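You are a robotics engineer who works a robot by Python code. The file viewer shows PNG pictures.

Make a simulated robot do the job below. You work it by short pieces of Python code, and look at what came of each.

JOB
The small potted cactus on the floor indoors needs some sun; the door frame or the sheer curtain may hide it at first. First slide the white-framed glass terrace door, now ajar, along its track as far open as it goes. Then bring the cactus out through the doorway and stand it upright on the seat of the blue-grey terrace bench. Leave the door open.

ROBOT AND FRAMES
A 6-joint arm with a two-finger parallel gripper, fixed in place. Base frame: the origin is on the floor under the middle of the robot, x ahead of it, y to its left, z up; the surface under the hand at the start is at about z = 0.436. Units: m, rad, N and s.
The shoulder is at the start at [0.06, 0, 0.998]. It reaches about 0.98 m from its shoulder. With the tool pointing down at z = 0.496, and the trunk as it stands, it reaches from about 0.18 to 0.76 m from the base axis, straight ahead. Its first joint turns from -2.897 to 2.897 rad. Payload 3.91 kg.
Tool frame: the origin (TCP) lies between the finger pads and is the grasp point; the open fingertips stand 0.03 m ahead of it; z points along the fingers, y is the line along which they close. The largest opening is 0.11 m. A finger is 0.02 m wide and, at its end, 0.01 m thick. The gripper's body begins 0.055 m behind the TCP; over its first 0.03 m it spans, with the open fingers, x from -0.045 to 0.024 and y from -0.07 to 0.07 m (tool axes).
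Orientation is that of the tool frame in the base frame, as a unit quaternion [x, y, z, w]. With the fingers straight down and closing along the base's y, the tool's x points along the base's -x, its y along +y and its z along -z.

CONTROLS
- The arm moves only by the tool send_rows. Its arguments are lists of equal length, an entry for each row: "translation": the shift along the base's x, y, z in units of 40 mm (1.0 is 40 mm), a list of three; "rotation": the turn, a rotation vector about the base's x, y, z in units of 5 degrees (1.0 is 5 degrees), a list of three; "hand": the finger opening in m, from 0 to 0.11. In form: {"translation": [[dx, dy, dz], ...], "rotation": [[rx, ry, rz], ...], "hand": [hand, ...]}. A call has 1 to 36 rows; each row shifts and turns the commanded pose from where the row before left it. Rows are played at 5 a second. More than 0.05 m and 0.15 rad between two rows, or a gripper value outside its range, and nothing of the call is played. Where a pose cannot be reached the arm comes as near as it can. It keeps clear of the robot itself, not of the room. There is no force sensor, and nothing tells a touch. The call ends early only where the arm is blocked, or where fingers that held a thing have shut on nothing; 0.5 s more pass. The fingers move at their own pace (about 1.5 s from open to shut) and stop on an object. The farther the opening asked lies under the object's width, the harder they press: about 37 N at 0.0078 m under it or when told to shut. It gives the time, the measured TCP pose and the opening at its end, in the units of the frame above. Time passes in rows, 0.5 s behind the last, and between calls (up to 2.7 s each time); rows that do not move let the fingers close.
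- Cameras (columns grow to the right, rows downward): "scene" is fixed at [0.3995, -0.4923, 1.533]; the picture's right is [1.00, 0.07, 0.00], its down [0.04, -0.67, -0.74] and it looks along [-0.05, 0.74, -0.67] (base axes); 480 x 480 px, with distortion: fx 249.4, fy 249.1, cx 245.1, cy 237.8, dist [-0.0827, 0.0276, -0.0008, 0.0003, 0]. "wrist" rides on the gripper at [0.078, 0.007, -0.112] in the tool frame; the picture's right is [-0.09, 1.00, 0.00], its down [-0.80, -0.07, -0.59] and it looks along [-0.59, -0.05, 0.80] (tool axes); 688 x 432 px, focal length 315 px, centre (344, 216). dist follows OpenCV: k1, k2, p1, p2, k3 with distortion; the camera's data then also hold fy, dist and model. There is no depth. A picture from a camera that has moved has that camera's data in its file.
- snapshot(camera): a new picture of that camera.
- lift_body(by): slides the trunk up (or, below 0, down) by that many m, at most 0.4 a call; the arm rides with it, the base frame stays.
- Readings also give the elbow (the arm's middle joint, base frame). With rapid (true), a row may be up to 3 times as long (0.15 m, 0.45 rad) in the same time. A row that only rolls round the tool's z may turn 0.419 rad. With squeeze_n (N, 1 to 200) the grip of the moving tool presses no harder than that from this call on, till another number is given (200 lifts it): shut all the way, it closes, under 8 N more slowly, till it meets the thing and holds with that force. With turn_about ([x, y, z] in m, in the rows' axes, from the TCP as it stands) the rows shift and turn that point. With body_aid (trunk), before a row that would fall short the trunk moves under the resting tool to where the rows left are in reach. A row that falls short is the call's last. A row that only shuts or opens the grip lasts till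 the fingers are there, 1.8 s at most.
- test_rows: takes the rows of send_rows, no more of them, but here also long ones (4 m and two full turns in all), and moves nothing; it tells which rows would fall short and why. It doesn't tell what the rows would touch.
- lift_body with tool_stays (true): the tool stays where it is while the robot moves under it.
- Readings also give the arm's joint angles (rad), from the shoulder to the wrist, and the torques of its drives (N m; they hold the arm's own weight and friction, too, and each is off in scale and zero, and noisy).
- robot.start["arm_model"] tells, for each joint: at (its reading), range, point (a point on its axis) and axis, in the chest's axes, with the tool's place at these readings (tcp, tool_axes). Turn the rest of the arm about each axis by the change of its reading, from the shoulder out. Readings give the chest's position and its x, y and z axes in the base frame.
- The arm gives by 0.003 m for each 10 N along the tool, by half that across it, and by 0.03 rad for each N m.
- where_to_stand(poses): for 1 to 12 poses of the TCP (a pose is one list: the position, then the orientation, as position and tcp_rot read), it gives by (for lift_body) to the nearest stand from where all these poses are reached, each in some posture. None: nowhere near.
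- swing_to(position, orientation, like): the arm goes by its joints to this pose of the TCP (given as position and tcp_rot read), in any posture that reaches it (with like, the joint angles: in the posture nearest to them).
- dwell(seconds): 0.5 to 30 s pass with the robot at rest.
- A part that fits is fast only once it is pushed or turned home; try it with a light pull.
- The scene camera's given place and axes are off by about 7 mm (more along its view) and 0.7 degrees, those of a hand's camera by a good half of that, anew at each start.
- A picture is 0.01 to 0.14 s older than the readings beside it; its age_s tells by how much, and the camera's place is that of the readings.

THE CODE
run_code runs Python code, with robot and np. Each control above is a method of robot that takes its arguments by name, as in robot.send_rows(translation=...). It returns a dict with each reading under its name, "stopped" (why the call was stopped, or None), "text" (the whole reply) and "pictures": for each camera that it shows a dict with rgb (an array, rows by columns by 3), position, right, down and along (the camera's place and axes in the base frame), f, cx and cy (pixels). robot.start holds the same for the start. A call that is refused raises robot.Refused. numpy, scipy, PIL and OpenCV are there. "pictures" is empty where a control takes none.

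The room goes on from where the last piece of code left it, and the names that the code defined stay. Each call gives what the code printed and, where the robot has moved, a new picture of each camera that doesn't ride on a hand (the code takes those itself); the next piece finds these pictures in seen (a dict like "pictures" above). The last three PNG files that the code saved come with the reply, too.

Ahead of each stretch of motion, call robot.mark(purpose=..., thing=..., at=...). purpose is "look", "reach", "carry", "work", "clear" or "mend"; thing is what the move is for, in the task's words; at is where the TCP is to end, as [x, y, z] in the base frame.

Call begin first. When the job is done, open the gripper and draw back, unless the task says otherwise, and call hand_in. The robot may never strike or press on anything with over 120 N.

Request:
begin()

```text
The code runs in /workdir/runs/start0.
time_s: 0.0
position: [0.4265, 0.0779, 1.2756]
tcp_rot: [0.0, 1.0, 0.0, 0.0]
gripper_width: 0.1102
joint angles: [-0.209, -0.065, 0.0, 1.52, 0.0, 1.686, 0.209]
joint torques: [-0.08, -8.61, 0.29, -10.15, -0.05, -0.05, 0.02]
elbow: [0.0724, 0.0002, 1.4022]
trunk travel left (down, up): [-0.423, 0.187]
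chest position: [-0.0013, -0.0008, 0.9977]
chest axes: [[1.0, -0.0004, 0.0], [0.0004, 1.0, 0.0], [0.0, 0.0, 1.0]]
at 0 s; pictures: scene
```

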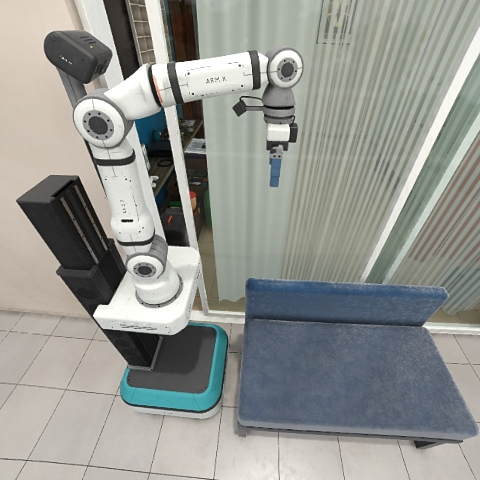

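```python
import numpy as np, cv2
from PIL import Image
s=robot.start
for k,v in s.items():
    if k!='pictures': print(k, v)
a=robot.snapshot(camera='scene'); b=robot.snapshot(camera='wrist')
for n,r in (('scene',a),('wrist',b)):
    p=r['pictures'][n]
    print({k:v for k,v in p.items() if k!='rgb'})
S0=a['pictures']['scene']; W0=b['pictures']['wrist']
Image.fromarray(S0['rgb']).resize((1440,1440),Image.LANCZOS).save('scene0.png')
Image.fromarray(W0['rgb']).resize((1376,864),Image.LANCZOS).save('wrist0.png')
```

```text
stopped None
text time_s: 0.0
position: [0.4265, 0.0779, 1.2756]
tcp_rot: [0.0, 1.0, 0.0, 0.0]
gripper_width: 0.1102
joint angles: [-0.209, -0.065, 0.0, 1.52, 0.0, 1.686, 0.209]
joint torques: [-0.08, -8.61, 0.29, -10.15, -0.05, -0.05, 0.02]
elbow: [0.0724, 0.0002, 1.4022]
trunk travel left (down, up): [-0.423, 0.187]
chest position: [-0.0013, -0.0008, 0.9977]
chest axes: [[1.0, -0.0004, 0.0], [0.0004, 1.0, 0.0], [0.0, 0.0, 1.0]]
time_s 0.0
position [0.4265, 0.0779, 1.2756]
tcp_rot [0.0, 1.0, 0.0, 0.0]
gripper_width 0.1102
joint angles [-0.209, -0.065, 0.0, 1.52, 0.0, 1.686, 0.209]
joint torques [-0.08, -8.61, 0.29, -10.15, -0.05, -0.05, 0.02]
elbow [0.0724, 0.0002, 1.4022]
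trunk travel left (down, up) [-0.423, 0.187]
chest position [-0.0013, -0.0008, 0.9977]
chest axes [[1.0, -0.0004, 0.0], [0.0004, 1.0, 0.0], [0.0, 0.0, 1.0]]
arm_model {'at': [-0.20909, -0.06475, 0.0, 1.51948, -0.00017, 1.68686, 0.20944], 'range': [[-2.86234, 2.86234], [-1.46608, 2.05949], [0.0, 0.0], [0.03491, 2.56563], [-2.86234, 2.86234], [-2.00713, 2.00713], [-3.00197, 3.00197]], 'point': [[0.06, 0.0, -0.1598], [0.06, 0.0, 0.0002], [0.0523, -0.0016, 0.1199], [0.0715, 0.0024, 0.4018], [0.1823, 0.0259, 0.453], [0.4267, 0.0778, 0.4822], [0.4267, 0.0778, 0.4122]], 'axis': [[0.0, 0.0, -1.0], [-0.2075, 0.9782, 0.0], [0.0, 0.0, 0.0], [-0.2075, 0.9782, 0.0], [0.9716, 0.2061, 0.1158], [-0.2075, 0.9782, -0.0001], [0.0001, -0.0001, -1.0]], 'slides': [False, False, False, False, False, False, False], 'tcp': [0.4267, 0.0777, 0.2772], 'tool_axes': [[-1.0, 0.0004, -0.0001], [0.0004, 1.0, -0.0001], [0.0001, -0.0001, -1.0]]}
{'position': array([ 0.3995, -0.4923,  1.533 ]), 'right': array([0.9979, 0.0651, 0.    ]), 'down': array([ 0.0438, -0.6721, -0.7392]), 'along': array([-0.0481,  0.7376, -0.6735]), 'f': 249.4, 'cx': 245.1, 'cy': 237.8, 'fy': 249.1, 'dist': array([-0.0827,  0.0276, -0.0008,  0.0003,  0.    ]), 'model': 'radial', 'age_s': 0.042}
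{'position': array([0.3487, 0.0853, 1.3855]), 'right': array([9.000e-02, 9.959e-01, 3.000e-04]), 'down': array([ 0.8011, -0.0726,  0.594 ]), 'along': array([ 0.5916, -0.0532, -0.8045]), 'f': 314.7, 'cx': 344.0, 'cy': 216.0, 'age_s': 0.037}
at 0 s; pictures: scene0.png, wrist0.png
```

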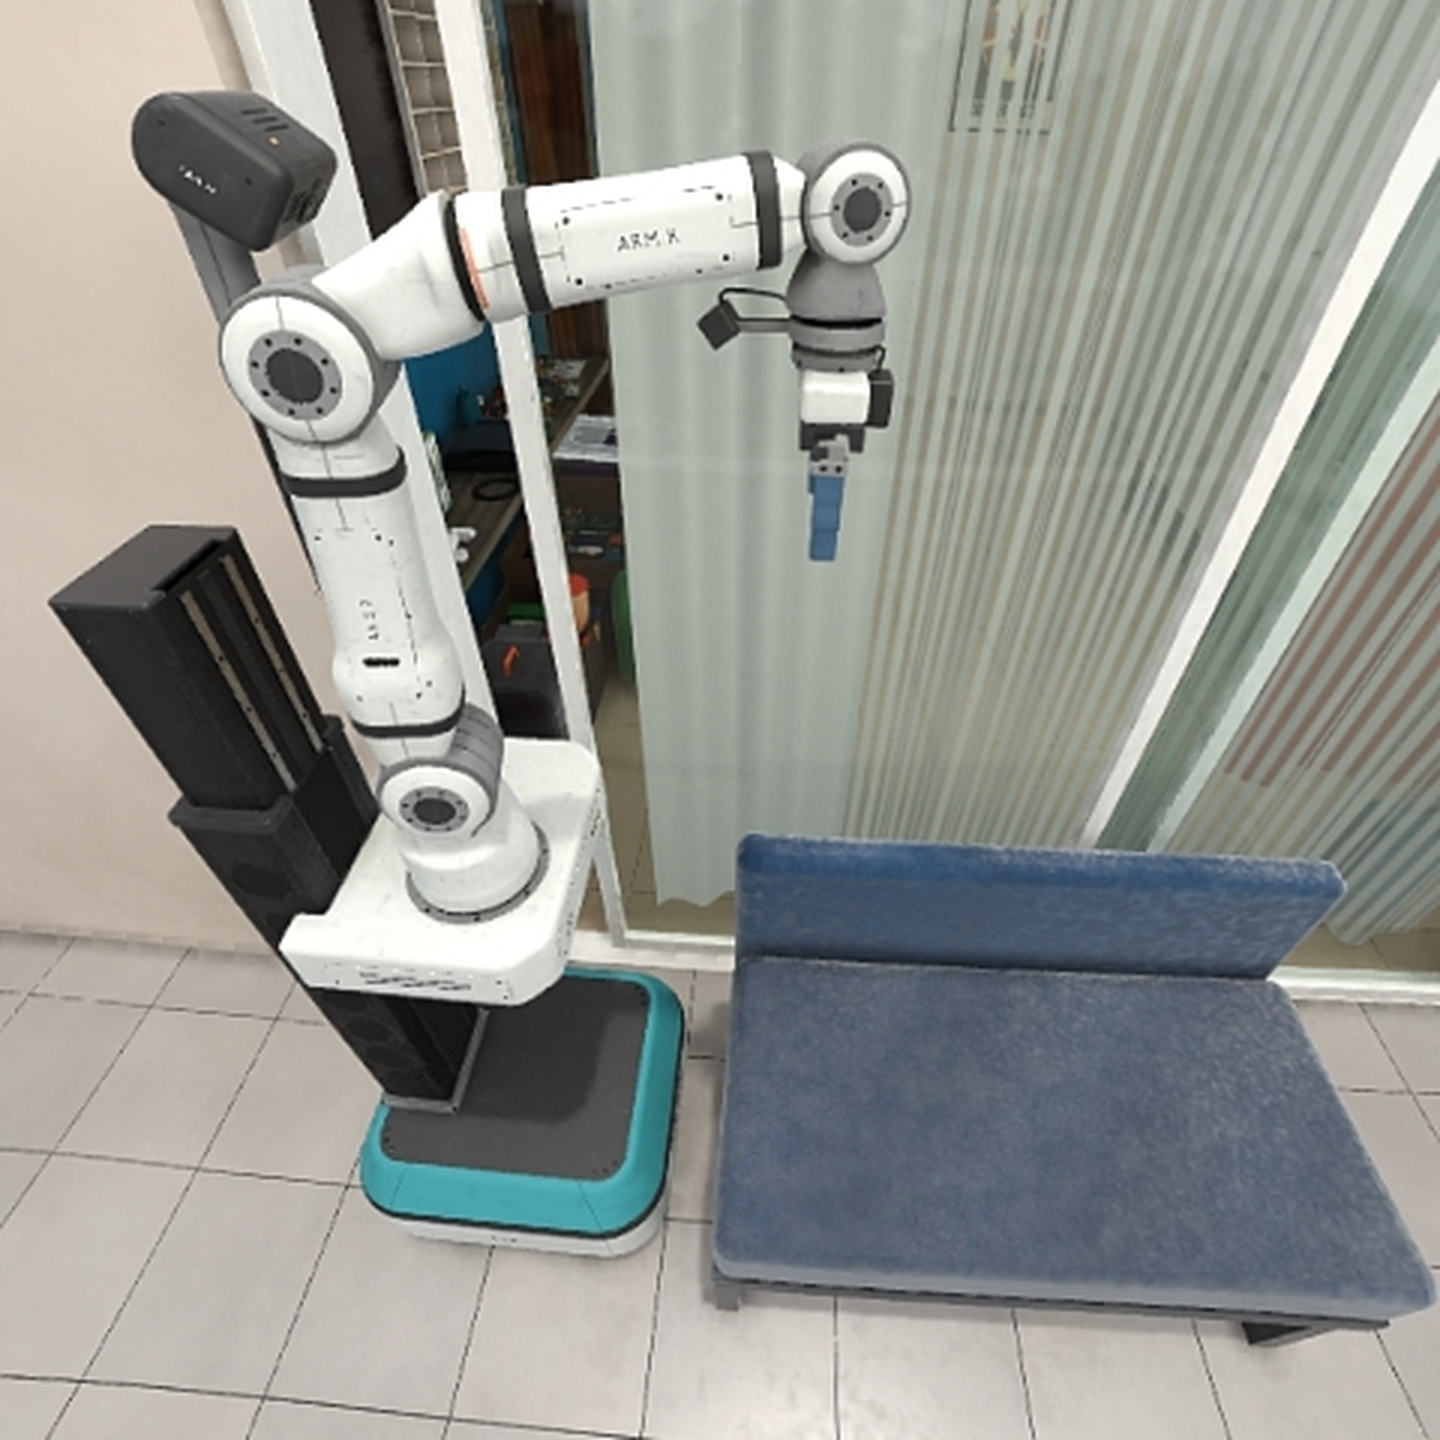

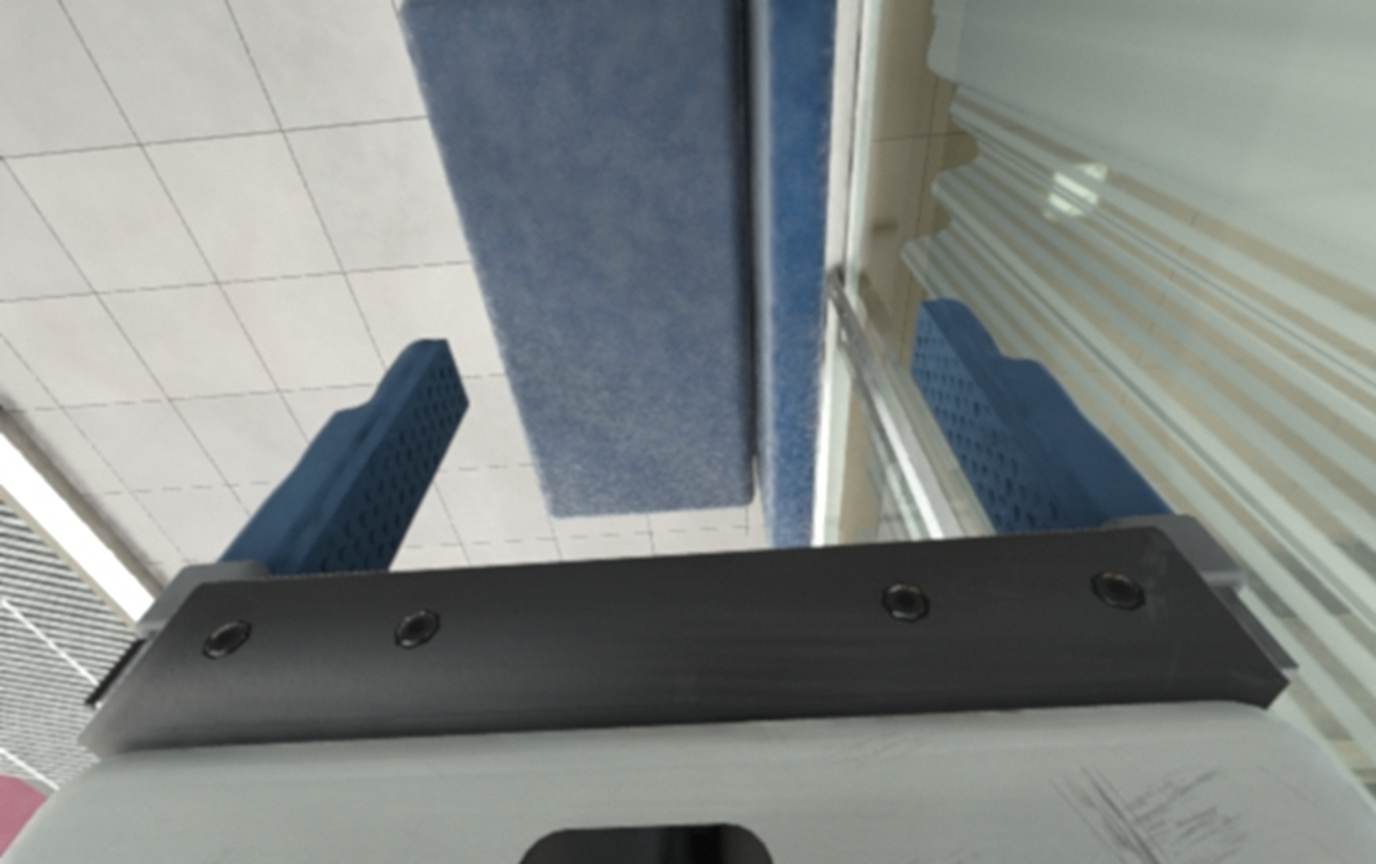

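```python
from scipy.spatial.transform import Rotation as Rot
def ray(p,u,v):
    K=np.array([[p['f'],0,p['cx']],[0,p.get('fy',p['f']),p['cy']],[0,0,1.]])
    d=np.array(p.get('dist',np.zeros(5)),float)
    xy=cv2.undistortPoints(np.array([[[u,v]]],float),K,d)[0,0]
    r=xy[0]*p['right']+xy[1]*p['down']+p['along']
    return np.array(p['position'],float), r/np.linalg.norm(r)
def hit(p,u,v,ax,val):
    o,r=ray(p,u,v); t=(val-o[ax])/r[ax]; return o+t*r
def proj(p,X):
    X=np.atleast_2d(np.array(X,float))-p['position']
    c=np.stack([X@p['right'],X@p['down'],X@p['along']],1)
    K=np.array([[p['f'],0,p['cx']],[0,p.get('fy',p['f']),p['cy']],[0,0,1.]])
    d=np.array(p.get('dist',np.zeros(5)),float)
    return cv2.projectPoints(c,np.zeros(3),np.zeros(3),K,d)[0][:,0]
def tri(obs):
    A=np.zeros((3,3));b=np.zeros(3)
    for p,u,v in obs:
        o,r=ray(p,u,v); M=np.eye(3)-np.outer(r,r); A+=M;b+=M@o
    X=np.linalg.solve(A,b)
    return X,[np.linalg.norm(np.cross(X-ray(p,u,v)[0],ray(p,u,v)[1])).round(4) for p,u,v in obs]
def crop(p,box,k,name):
    im=Image.fromarray(p['rgb']).crop(box); im=im.resize((im.width*k,im.height*k),Image.BICUBIC); im.save(name)
np.set_printoptions(precision=4,suppress=True)
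f=lambda u,v:((u+.5)/3-.5,(v+.5)/3-.5)
g=lambda u,v:((u+.5)/2-.5,(v+.5)/2-.5)
for n,u,v,z in [('sill front L',600,963,0),('sill front',730,972,0),('sill R',1300,998,0),('sill R2',1435,1004,0),('wall',10,932,0),('wall',250,955,0),('stile bottom',620,945,0.03),('curt',660,905,0.02),('seat FL',715,1265,.436),('seat FR',1435,1295,.436),('seat BL',740,955,.436),('seat BR',1275,980,.436),('base',685,1010,0.2)]:
    print(n,hit(S0,*f(u,v),2,z))
for n,u,v,z in [('seat FL',402,10,.436),('seat FR',552,517,.436),('seat BR',752,500,.436),('sill',838,10,0),('sill',862,10,0),('sill',880,10,0),('curt',930,70,0),('curt',903,250,0),('stile',838,270,0.03)]:
    print(n,hit(W0,*g(u,v),2,z))
crop(S0,(90,0,250,170),7,'c1.png'); crop(S0,(120,170,280,340),7,'c2.png')
```

```text
sill front L [0.0382 0.3371 0.    ]
sill front [0.3314 0.3358 0.    ]
sill R [1.6006 0.3318 0.    ]
sill R2 [1.9029 0.3298 0.    ]
wall [-1.4087  0.291  -0.    ]
wall [-0.7793  0.2863  0.    ]
stile bottom [0.0816 0.3685 0.03  ]
curt [0.1553 0.4861 0.02  ]
seat FL [ 0.3604 -0.2986  0.436 ]
seat FR [ 1.2358 -0.2836  0.436 ]
seat BL [0.3648 0.1314 0.436 ]
seat BR [1.232  0.1275 0.436 ]
base [0.2622 0.1446 0.2   ]
seat FL [ 0.3589 -0.2759  0.436 ]
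seat FR [ 1.239  -0.2801  0.436 ]
seat BR [1.2288 0.1359 0.436 ]
sill [0.4353 0.3526 0.    ]
sill [0.4393 0.3963 0.    ]
sill [0.4422 0.4291 0.    ]
curt [0.5478 0.5333 0.    ]
curt [0.902  0.5212 0.    ]
stile [0.9235 0.3713 0.03  ]
at 0 s; pictures: c1.png, c2.png
```

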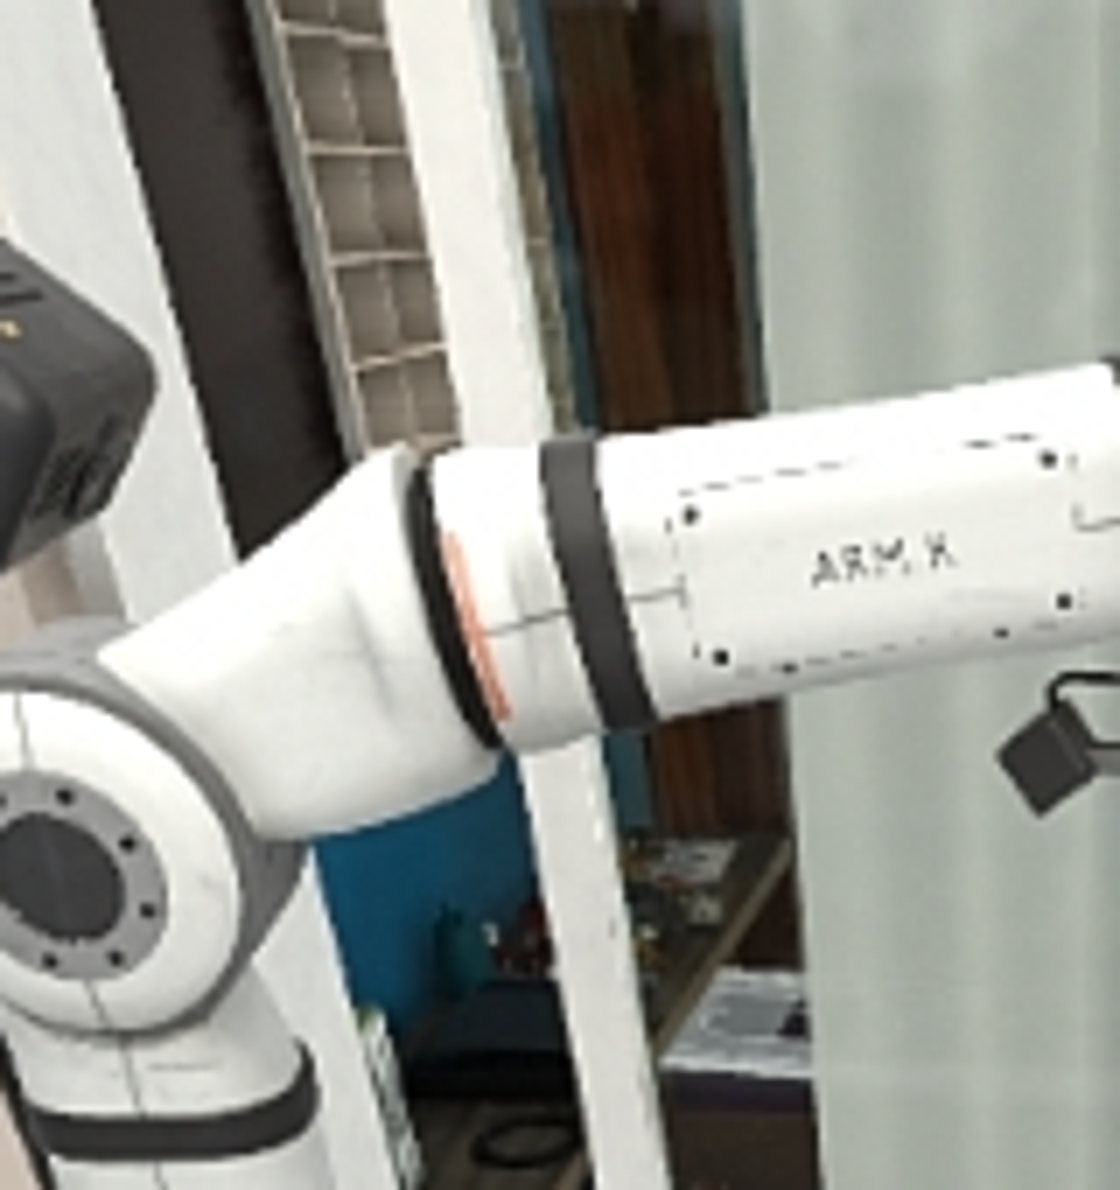

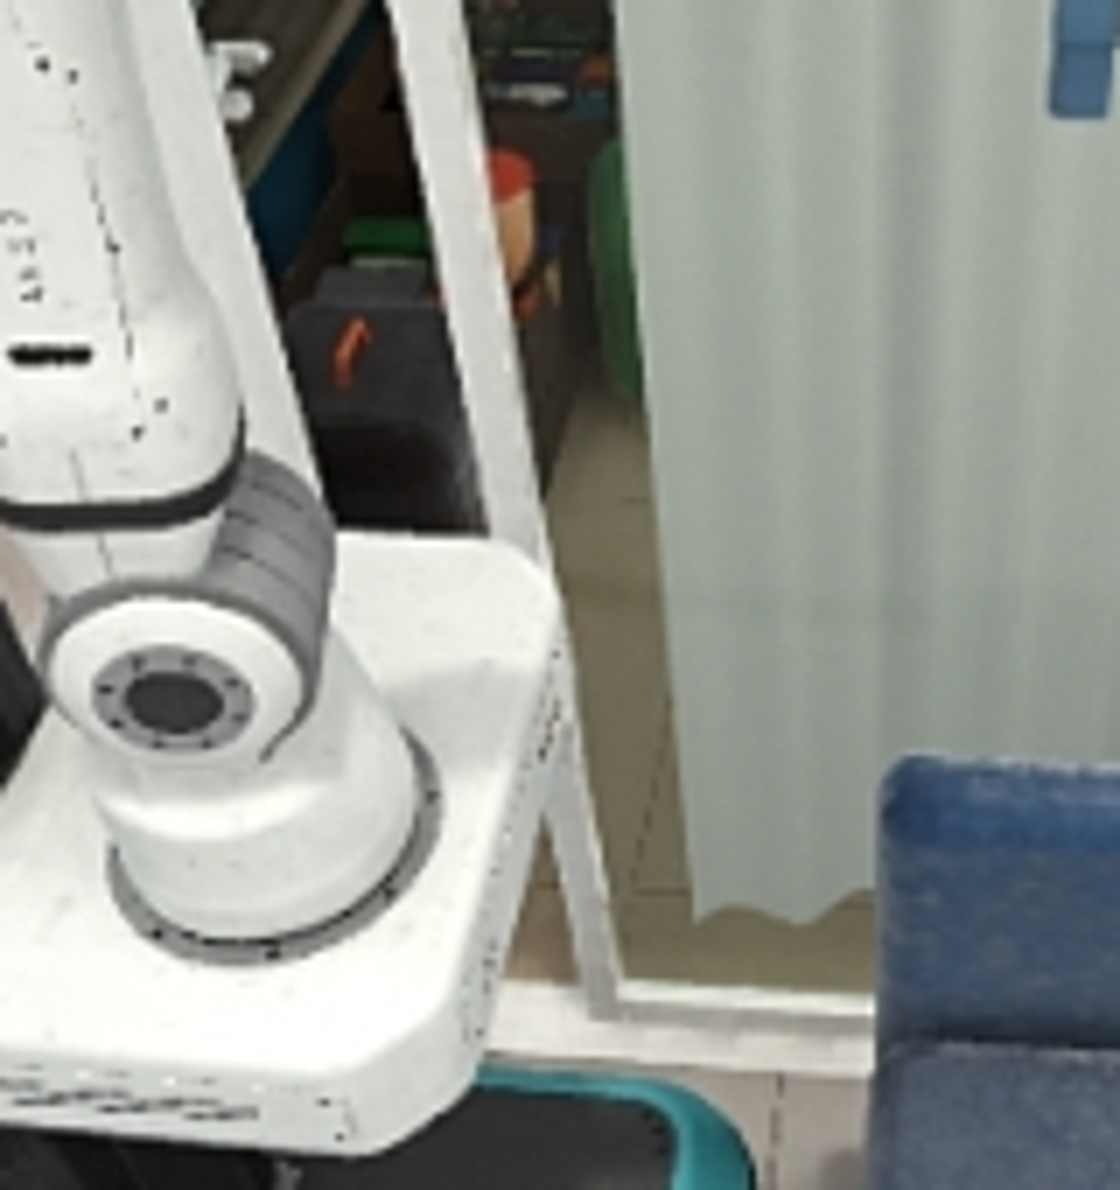

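```python
c1=lambda u,v:(90+(u+.5)/7-.5,(v+.5)/7-.5)
c2=lambda u,v:(120+(u+.5)/7-.5,170+(v+.5)/7-.5)
for Y in (0.36,0.38,0.40):
    print('Y',Y)
    for n,uv in [('stile L',c1(386,10)),('stile L',c1(460,430)),('stile L',c1(520,770)),('stile L',c2(390,10)),('stile L',c2(488,520)),('stile L',c2(590,1010)),('stile R',c1(488,10)),('stile R',c1(603,770)),('stile R',c2(463,10)),('stile R',c2(622,980)),('jamb',c1(97,10)),('jamb',c1(235,540)),('jamb',c2(195,10)),('jamb',c2(325,490))]:
        print(n,hit(S0,*uv,1,Y))
for uv in [(1438,45),(1438,110),(1080,845),(1100,848),(1438,290),(1438,370),(1150,848),(1170,848)]:
    print(uv,hit(S0,*f(*uv),1,.37),hit(S0,*f(*uv),1,.41))
for uv in [(745,835),(1340,862),(740,870),(1345,885)]:
    print(uv,hit(S0,*f(*uv),1,.2),hit(S0,*f(*uv),1,.25))
print(hit(W0,*g(835,10),2,.66),hit(W0,*g(770,10),2,.66),hit(W0,*g(812,540),2,.66))
crop(S0,(330,0,480,340),4,'c1.png'); crop(W0,(380,0,540,280),5,'c2.png')
```

```text
Y 0.36
stile L [0.0806 0.36   1.5771]
stile L [0.0784 0.36   1.4445]
stile L [0.0768 0.36   1.3083]
stile L [0.0755 0.36   1.0858]
stile L [0.0722 0.36   0.6987]
stile L [0.069  0.36   0.0532]
stile R [0.1196 0.36   1.5766]
stile R [0.1168 0.36   1.3082]
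stile R [0.1166 0.36   1.0867]
stile R [0.1058 0.36   0.1108]
jamb [-0.0312  0.36    1.5785]
jamb [-0.0335  0.36    1.4052]
jamb [-0.0366  0.36    1.0836]
jamb [-0.0399  0.36    0.7203]
Y 0.38
stile L [0.0731 0.38   1.5782]
stile L [0.0709 0.38   1.4425]
stile L [0.0692 0.38   1.303 ]
stile L [0.0679 0.38   1.0753]
stile L [0.0645 0.38   0.6791]
stile L [0.0612 0.38   0.0184]
stile R [0.113  0.38   1.5776]
stile R [0.1101 0.38   1.3029]
stile R [0.11   0.38   1.0762]
stile R [0.0989 0.38   0.0774]
jamb [-0.0413  0.38    1.5795]
jamb [-0.0436  0.38    1.4022]
jamb [-0.0468  0.38    1.0731]
jamb [-0.0502  0.38    0.7012]
Y 0.4
stile L [0.0656 0.4    1.5792]
stile L [0.0633 0.4    1.4404]
stile L [0.0616 0.4    1.2978]
stile L [0.0603 0.4    1.0648]
stile L [0.0568 0.4    0.6596]
stile L [ 0.0535  0.4    -0.0163]
stile R [0.1065 0.4    1.5786]
stile R [0.1035 0.4    1.2977]
stile R [0.1033 0.4    1.0658]
stile R [0.0921 0.4    0.0441]
jamb [-0.0514  0.4     1.5806]
jamb [-0.0538  0.4     1.3992]
jamb [-0.0571  0.4     1.0626]
jamb [-0.0605  0.4     0.6821]
(1438, 45) [0.9395 0.37   1.5489] [0.9645 0.41   1.5497]
(1438, 110) [0.9673 0.37   1.5083] [0.9936 0.41   1.5071]
(1080, 845) [0.9674 0.37   0.4617] [0.9938 0.41   0.412 ]
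(1100, 848) [1.0063 0.37   0.4553] [1.0344 0.41   0.4053]
(1438, 290) [1.0567 0.37   1.3703] [1.0872 0.41   1.3628]
(1438, 370) [1.1043 0.37   1.2948] [1.137  0.41   1.2837]
(1150, 848) [1.0966 0.37   0.4609] [1.1289 0.41   0.4112]
(1170, 848) [1.1328 0.37   0.4631] [1.1668 0.41   0.4135]
(745, 835) [0.3672 0.2    0.6609] [0.3649 0.25   0.598 ]
(1340, 862) [1.2533 0.2    0.6561] [1.315  0.25   0.5928]
(740, 870) [0.3601 0.2    0.5734] [0.3573 0.25   0.5041]
(1345, 885) [1.2926 0.2    0.6   ] [1.3571 0.25   0.5326]
[0.3938 0.2224 0.66  ] [0.3882 0.1604 0.66  ] [1.1187 0.2193 0.66  ]
at 0 s; pictures: c1.png, c2.png
```

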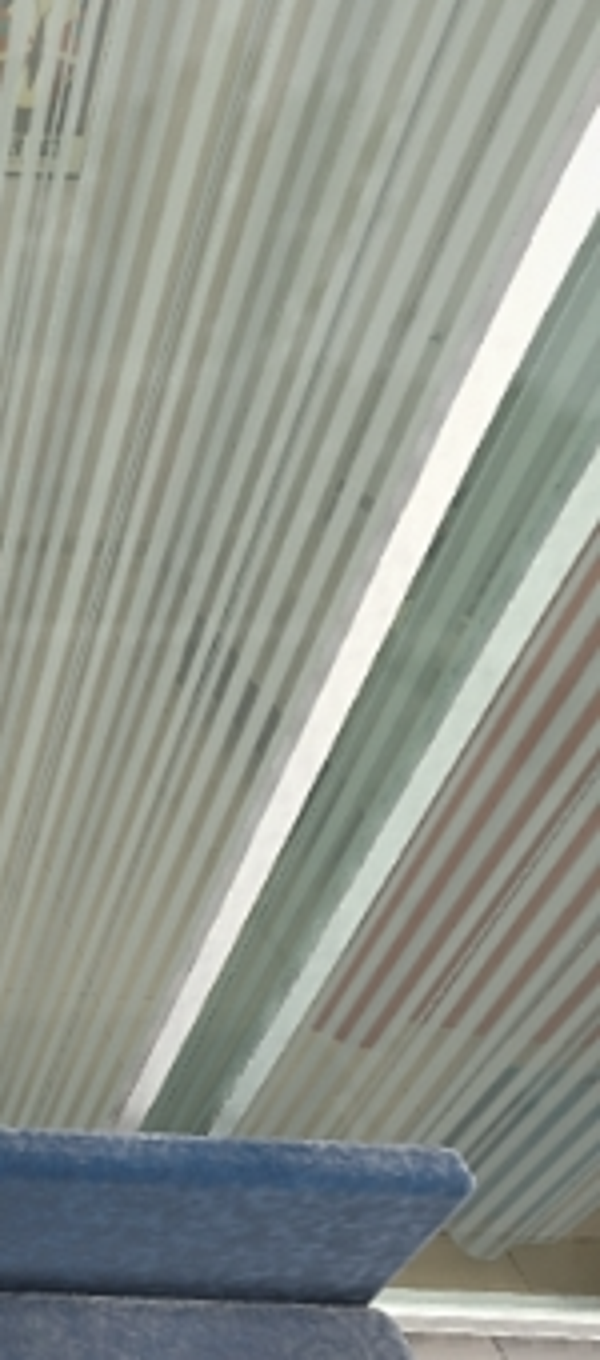

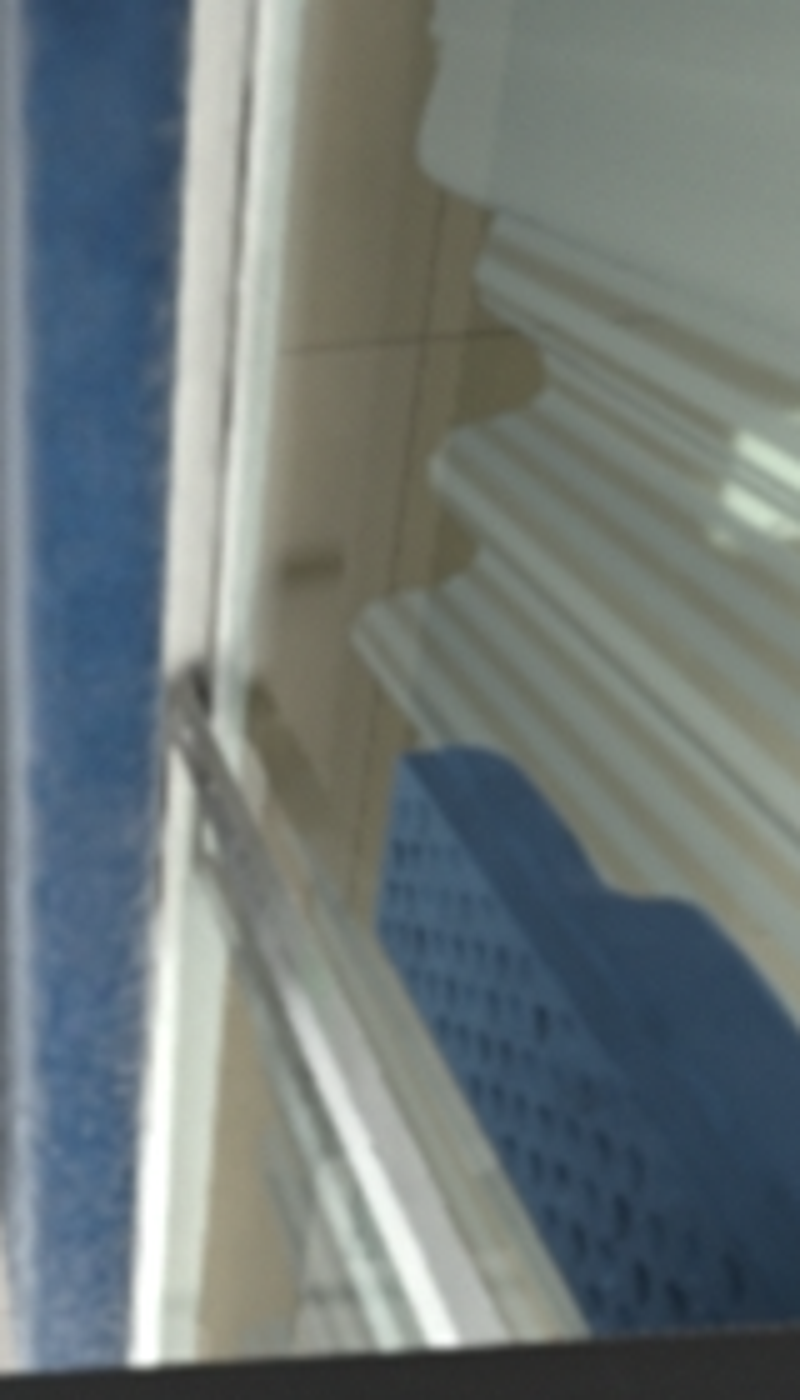

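```python
from scipy.spatial.transform import Slerp
from scipy.interpolate import CubicSpline, PchipInterpolator
from scipy.optimize import least_squares
for uv in [(205,3),(225,3),(262,3),(312,3)]:
    print(uv,hit(S0,*f(*uv),1,.29),hit(S0,*f(*uv),1,.335),hit(S0,*f(*uv),1,.42))
AM=robot.start['arm_model']
def fk(q,chest):
    pts=[np.array(p) for p in AM['point']]; axs=[np.array(a) for a in AM['axis']]
    R=np.eye(3);t=np.zeros(3);out=[]
    for i in range(7):
        out.append(R@pts[i]+t+chest)
        if np.linalg.norm(axs[i])>0:
            Ri=Rot.from_rotvec(axs[i]/np.linalg.norm(axs[i])*(q[i]-AM['at'][i])).as_matrix()
            t=R@(pts[i]-Ri@pts[i])+t; R=R@Ri
    return R@np.array(AM['tcp'])+t+chest, R@np.array(AM['tool_axes']).T, out
IDX=[0,1,3,4,5,6]
def ik(p,R,q0,chest):
    lo=np.array([AM['range'][i][0] for i in IDX]);hi=np.array([AM['range'][i][1] for i in IDX])
    def full(x):
        q=np.zeros(7);q[IDX]=x;return q
    def res(x):
        P,RR,_=fk(full(x),chest)
        return np.r_[P-p,0.3*Rot.from_matrix(RR@R.as_matrix().T).as_rotvec()]
    r=least_squares(res,np.clip(np.array(q0)[IDX],lo+1e-4,hi-1e-4),bounds=(lo,hi))
    return full(r.x),np.linalg.norm(r.fun)
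R0=Rot.from_quat([0,1,0,0])
def ori(az,th,roll=0):
    # az: heading of the fingers' lean (deg from +x), th: lean from straight down
    return Rot.from_euler('z',az,degrees=True)*Rot.from_euler('y',-th,degrees=True)*R0*Rot.from_euler('z',roll,degrees=True)
CP=np.array(robot.start['position']); CR=R0; CH=0.11; LAST=robot.start
def mkrows(poses):
    T=[];W=[];H=[];p=CP;R=CR
    for (pp,RR,h) in poses:
        T.append(((np.array(pp)-p)/0.04).tolist()); W.append((np.degrees((RR*R.inv()).as_rotvec())/5).tolist()); H.append(float(h)); p=np.array(pp);R=RR
    return dict(translation=T,rotation=W,hand=H)
def stats(poses):
    r=mkrows(poses); return len(poses),np.linalg.norm(r['translation'],axis=1).max()*.04,np.radians(np.linalg.norm(r['rotation'],axis=1).max()*5)
def send(poses,**kw):
    global CP,CR,CH,LAST
    r=robot.send_rows(**mkrows(poses),**kw)
    CP=np.array(poses[-1][0]);CR=poses[-1][1];CH=poses[-1][2];LAST=r
    print(r['text']); print('stopped',r['stopped'],'err',np.array(r['position'])-CP,(Rot.from_quat(r['tcp_rot'])*CR.inv()).as_rotvec())
    return r
def ease(n,a=0.3):
    t=(np.arange(n)+.5)/n; v=np.minimum(1,np.minimum(t,1-t)/a); v=np.sin(v*np.pi/2); s=np.cumsum(v); return s/s[-1]
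def showq(poses,q=None,chest=None,step=1):
    q=np.array(LAST['joint angles']) if q is None else q
    chest=np.array(LAST['chest position']) if chest is None else chest
    for i,(p,R,h) in enumerate(poses):
        q,e=ik(np.array(p),R,q,chest)
        if i%step==0 or i==len(poses)-1:
            o=fk(q,chest)[2]; print(i,np.round(p,3),q.round(2),round(e,4),'el',o[3].round(2),'wr',o[5].round(3))
    return q
P1=[]
r0=np.hypot(CP[0]-.06,CP[1]);a0=np.arctan2(CP[1],CP[0]-.06)
E=np.array([0.035,0.255,1.16]); r1=np.hypot(E[0]-.06,E[1]);a1=np.arctan2(E[1],E[0]-.06)
for s in ease(15):
    r=r0+(r1-r0)*s;a=a0+(a1-a0)*s
    P1.append(([.06+r*np.cos(a),r*np.sin(a),CP[2]+(E[2]-CP[2])*s],ori(90*s,6*s),0.11-0.06*s))
print(stats(P1)); showq(P1,step=2)
print(robot.test_rows(**mkrows(P1))['text'])
crop(S0,(400,280,480,350),12,'c1.png');crop(S0,(50,0,130,100),10,'c2.png')
```

```text
(205, 3) [-0.0848  0.29    1.5756] [-0.1127  0.335   1.578 ] [-0.1653  0.42    1.5827]
(225, 3) [-0.068   0.29    1.5756] [-0.0949  0.335   1.5781] [-0.1456  0.42    1.5827]
(262, 3) [-0.0369  0.29    1.5756] [-0.062  0.335  1.578] [-0.1094  0.42    1.5826]
(312, 3) [0.005  0.29   1.5753] [-0.0177  0.335   1.5777] [-0.0606  0.42    1.5823]
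(15, np.float64(0.045113821947527964), np.float64(0.13388116867228356))
0 [0.423 0.085 1.274] [-0.23 -0.07  0.    1.52 -0.    1.68  0.21] 0.0 el [0.07 0.   1.4 ] wr [0.423 0.085 1.479]
2 [0.393 0.136 1.261] [-0.39 -0.11  0.    1.6  -0.    1.64  0.2 ] 0.0 el [ 0.05 -0.    1.4 ] wr [0.391 0.136 1.466]
4 [0.335 0.2   1.242] [-0.63 -0.18  0.    1.72 -0.01  1.57  0.18] 0.0 el [ 0.03 -0.02  1.4 ] wr [0.33  0.198 1.447]
6 [0.265 0.246 1.223] [-0.88 -0.24  0.    1.83 -0.01  1.51  0.16] 0.0 el [ 0.02 -0.05  1.4 ] wr [0.258 0.24  1.427]
8 [0.189 0.271 1.203] [-1.13 -0.3   0.    1.93 -0.01  1.45  0.14] 0.0 el [ 0.02 -0.08  1.39] wr [0.182 0.26  1.408]
10 [0.115 0.275 1.183] [-1.38 -0.37  0.    2.03 -0.01  1.39  0.13] 0.0 el [ 0.04 -0.11  1.38] wr [0.11  0.259 1.388]
12 [0.056 0.263 1.167] [-1.59 -0.42  0.    2.11 -0.01  1.35  0.11] 0.0 el [ 0.06 -0.13  1.38] wr [0.054 0.243 1.371]
14 [0.035 0.255 1.16 ] [-1.67 -0.44  0.    2.14 -0.01  1.33  0.1 ] 0.0 el [ 0.07 -0.14  1.38] wr [0.035 0.234 1.364]
every row is in reach
at 0 s; pictures: scene, c1.png, c2.png
```

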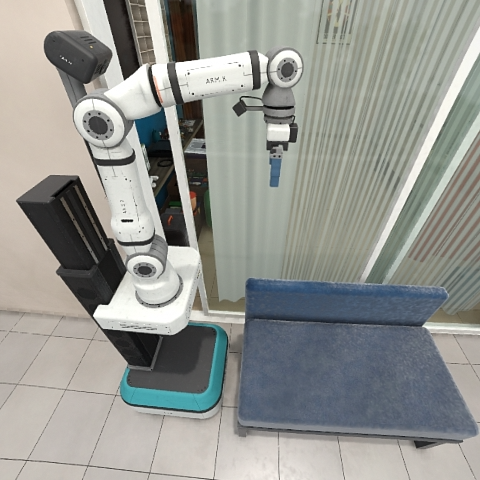

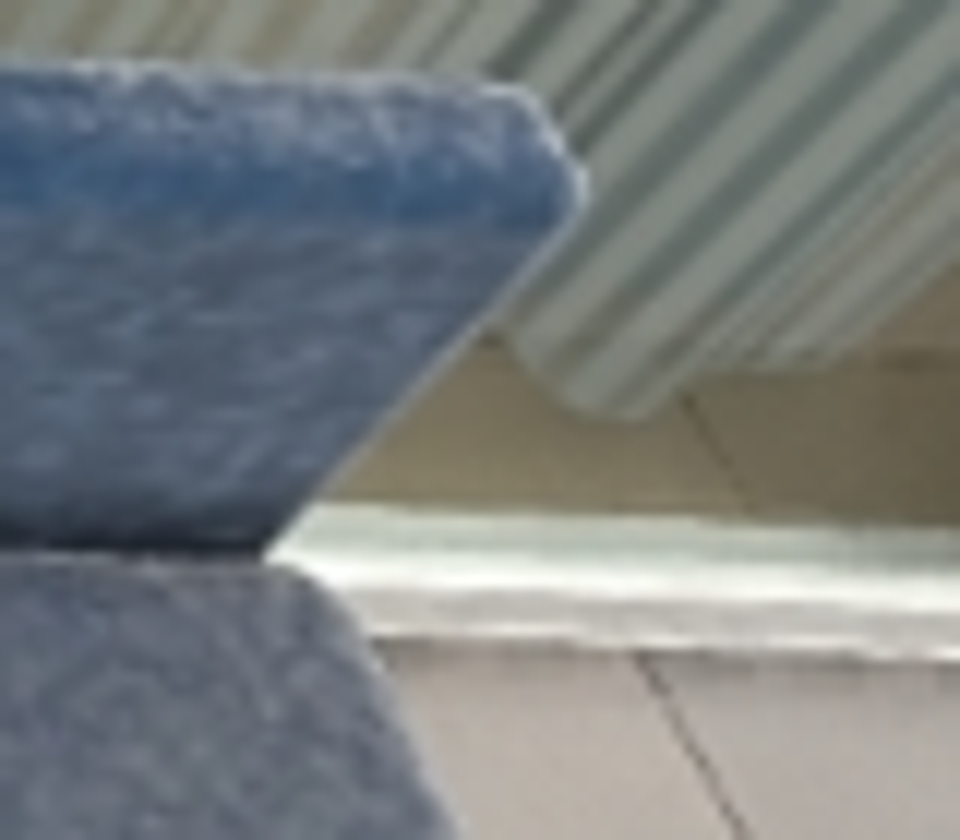

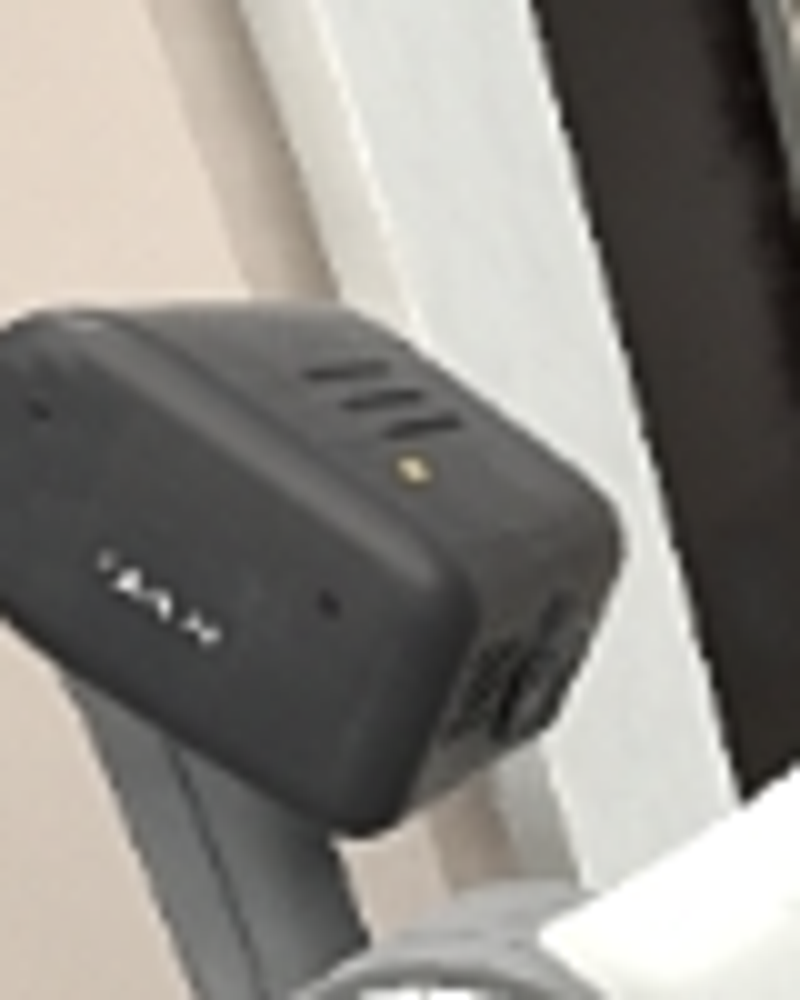

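```python
P1=[]
E=np.array([0.022,0.255,1.16]); r1=np.hypot(E[0]-.06,E[1]);a1=np.arctan2(E[1],E[0]-.06)
for s in ease(16):
    r=r0+(r1-r0)*s;a=a0+(a1-a0)*s
    P1.append(([.06+r*np.cos(a),r*np.sin(a),CP[2]+(E[2]-CP[2])*s],ori(90*s,6*s),0.11-0.06*s))
robot.mark(purpose='reach',thing='terrace door',at=E.tolist())
send(P1)
def snap(n): return robot.snapshot(camera=n)['pictures'][n]
def save(p,name,k=2): 
    im=Image.fromarray(p['rgb']); im.resize((im.width*k,im.height*k),Image.LANCZOS).save(name)
W1=snap('wrist');S1=snap('scene');save(W1,'w.png');save(S1,'s.png',3)
```

```text
time_s: 3.6
position: [0.022, 0.254, 1.1597]
tcp_rot: [-0.706, 0.706, 0.038, 0.036]
gripper_width: 0.05
joint angles: [-1.733, -0.438, 0.0, 2.145, -0.016, 1.332, 0.168]
joint torques: [0.7, -1.72, 0.65, -10.34, 0.0, -0.25, 0.07]
elbow: [0.0851, -0.1341, 1.3754]
joints allow a turn about the tool's z of: [2.793, -3.142]
trunk travel left (down, up): [-0.423, 0.187]
chest position: [-0.0013, -0.0008, 0.9977]
chest axes: [[1.0, -0.0004, 0.0], [0.0004, 1.0, 0.0], [0.0, 0.0, 1.0]]
stopped None err [-0.     -0.001  -0.0003] [0.     0.0028 0.0001]
at 4 s; pictures: scene, w.png, s.png
```

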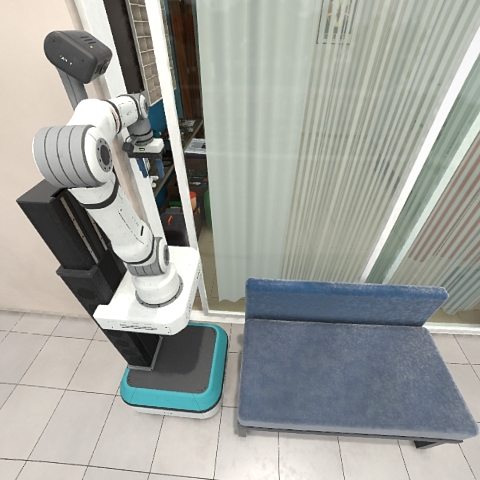

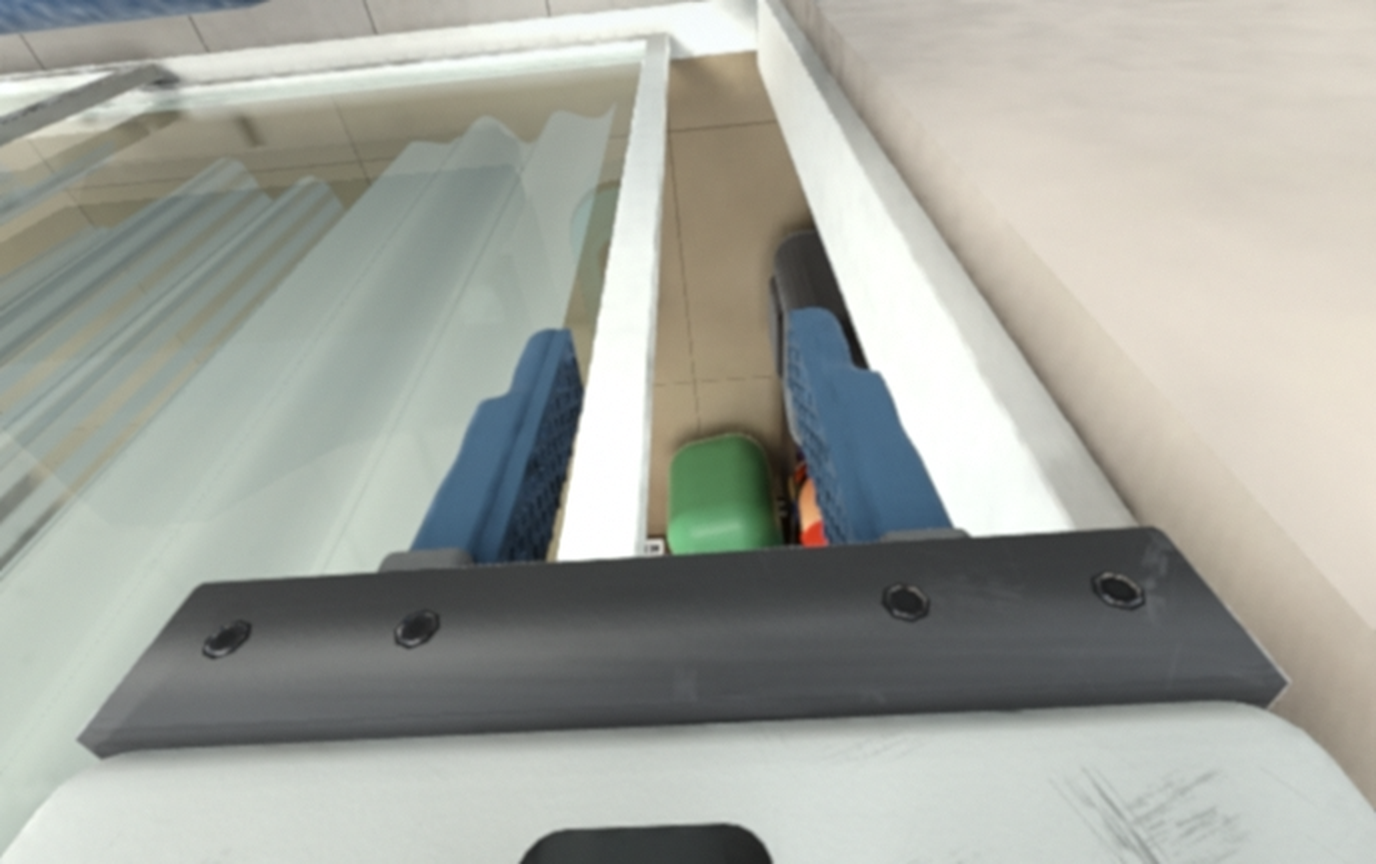

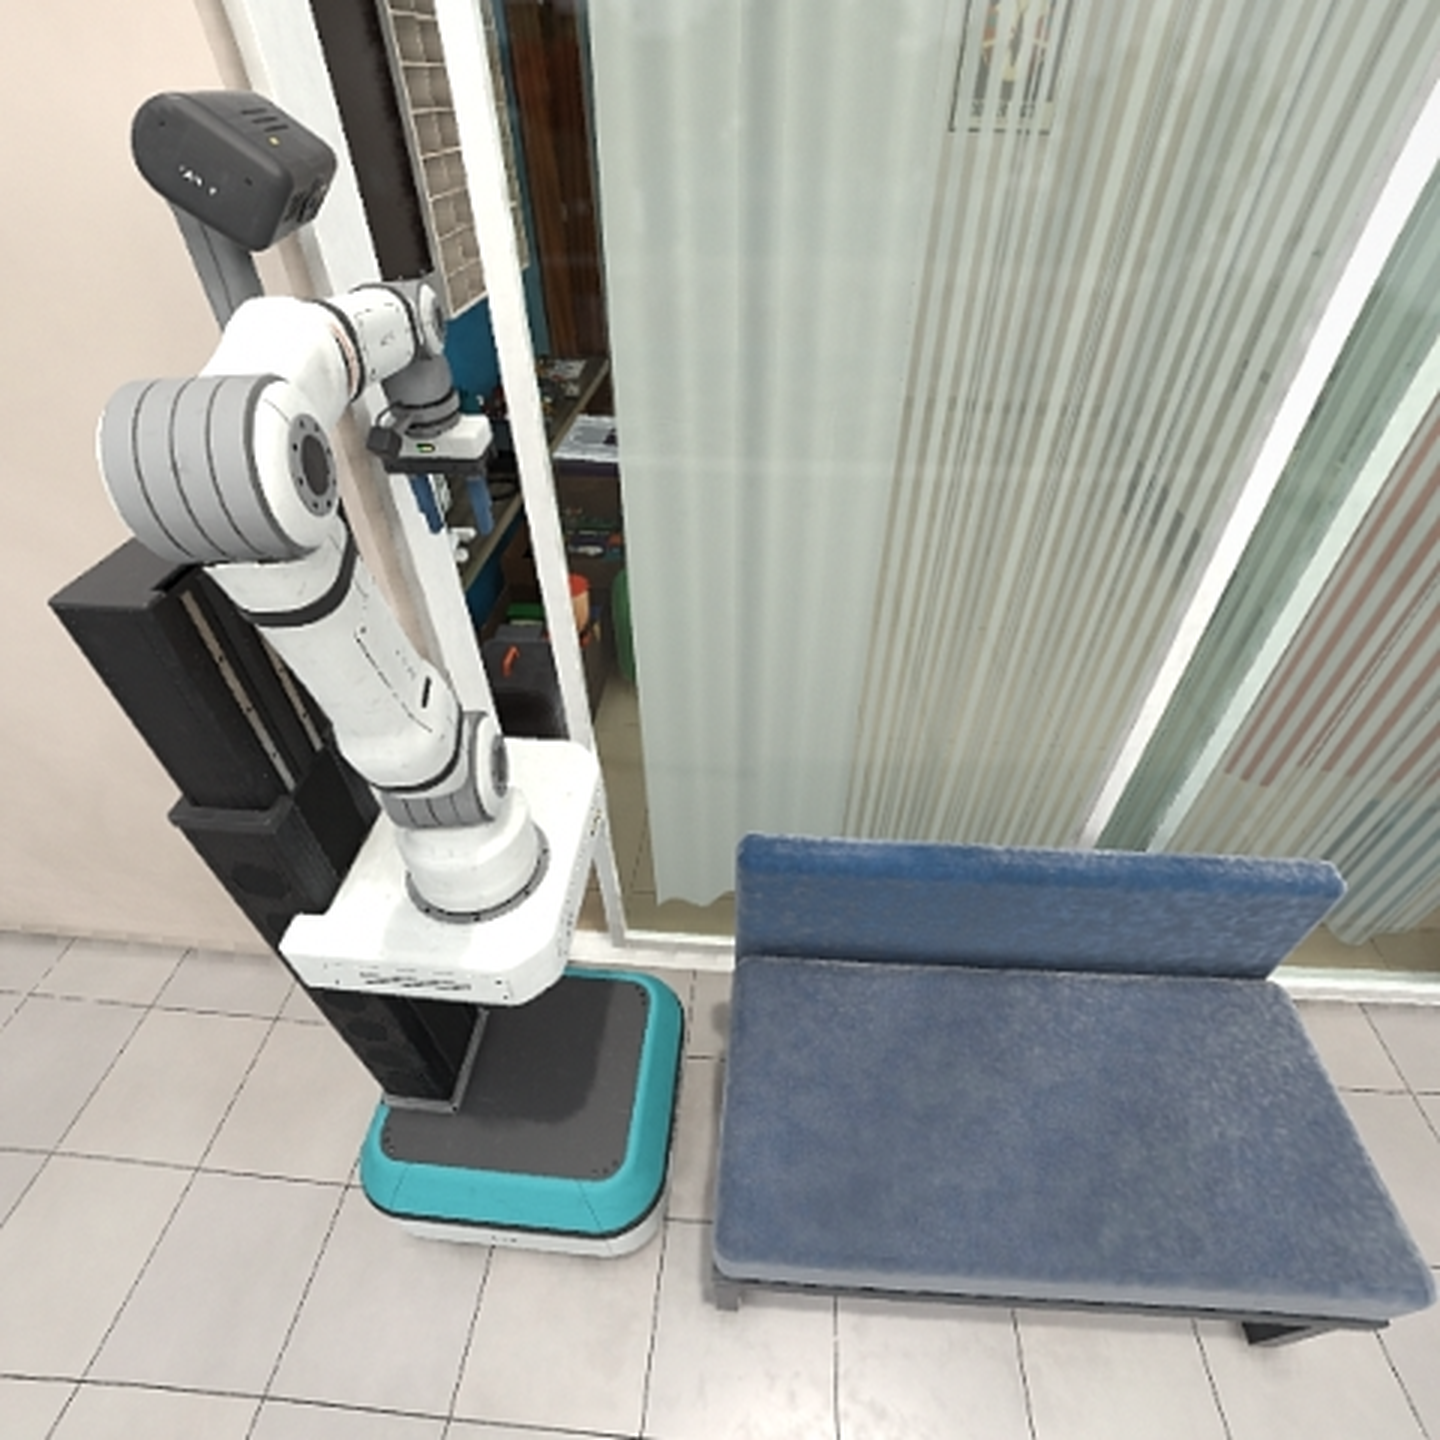

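```python
crop(W1,(240,0,440,160),7,'c1.png');crop(W1,(240,140,440,300),7,'c2.png');crop(W1,(0,0,260,200),5,'c3.png')
print({k:v for k,v in W1.items() if k!='rgb'})
```

```text
{'position': array([0.0157, 0.1651, 1.2625]), 'right': array([-0.9959,  0.0905,  0.0096]), 'down': array([0.0732, 0.7344, 0.6747]), 'along': array([ 0.054 ,  0.6726, -0.738 ]), 'f': 314.7, 'cx': 344.0, 'cy': 216.0, 'age_s': 0.04}
at 4 s; pictures: c1.png, c2.png, c3.png
```

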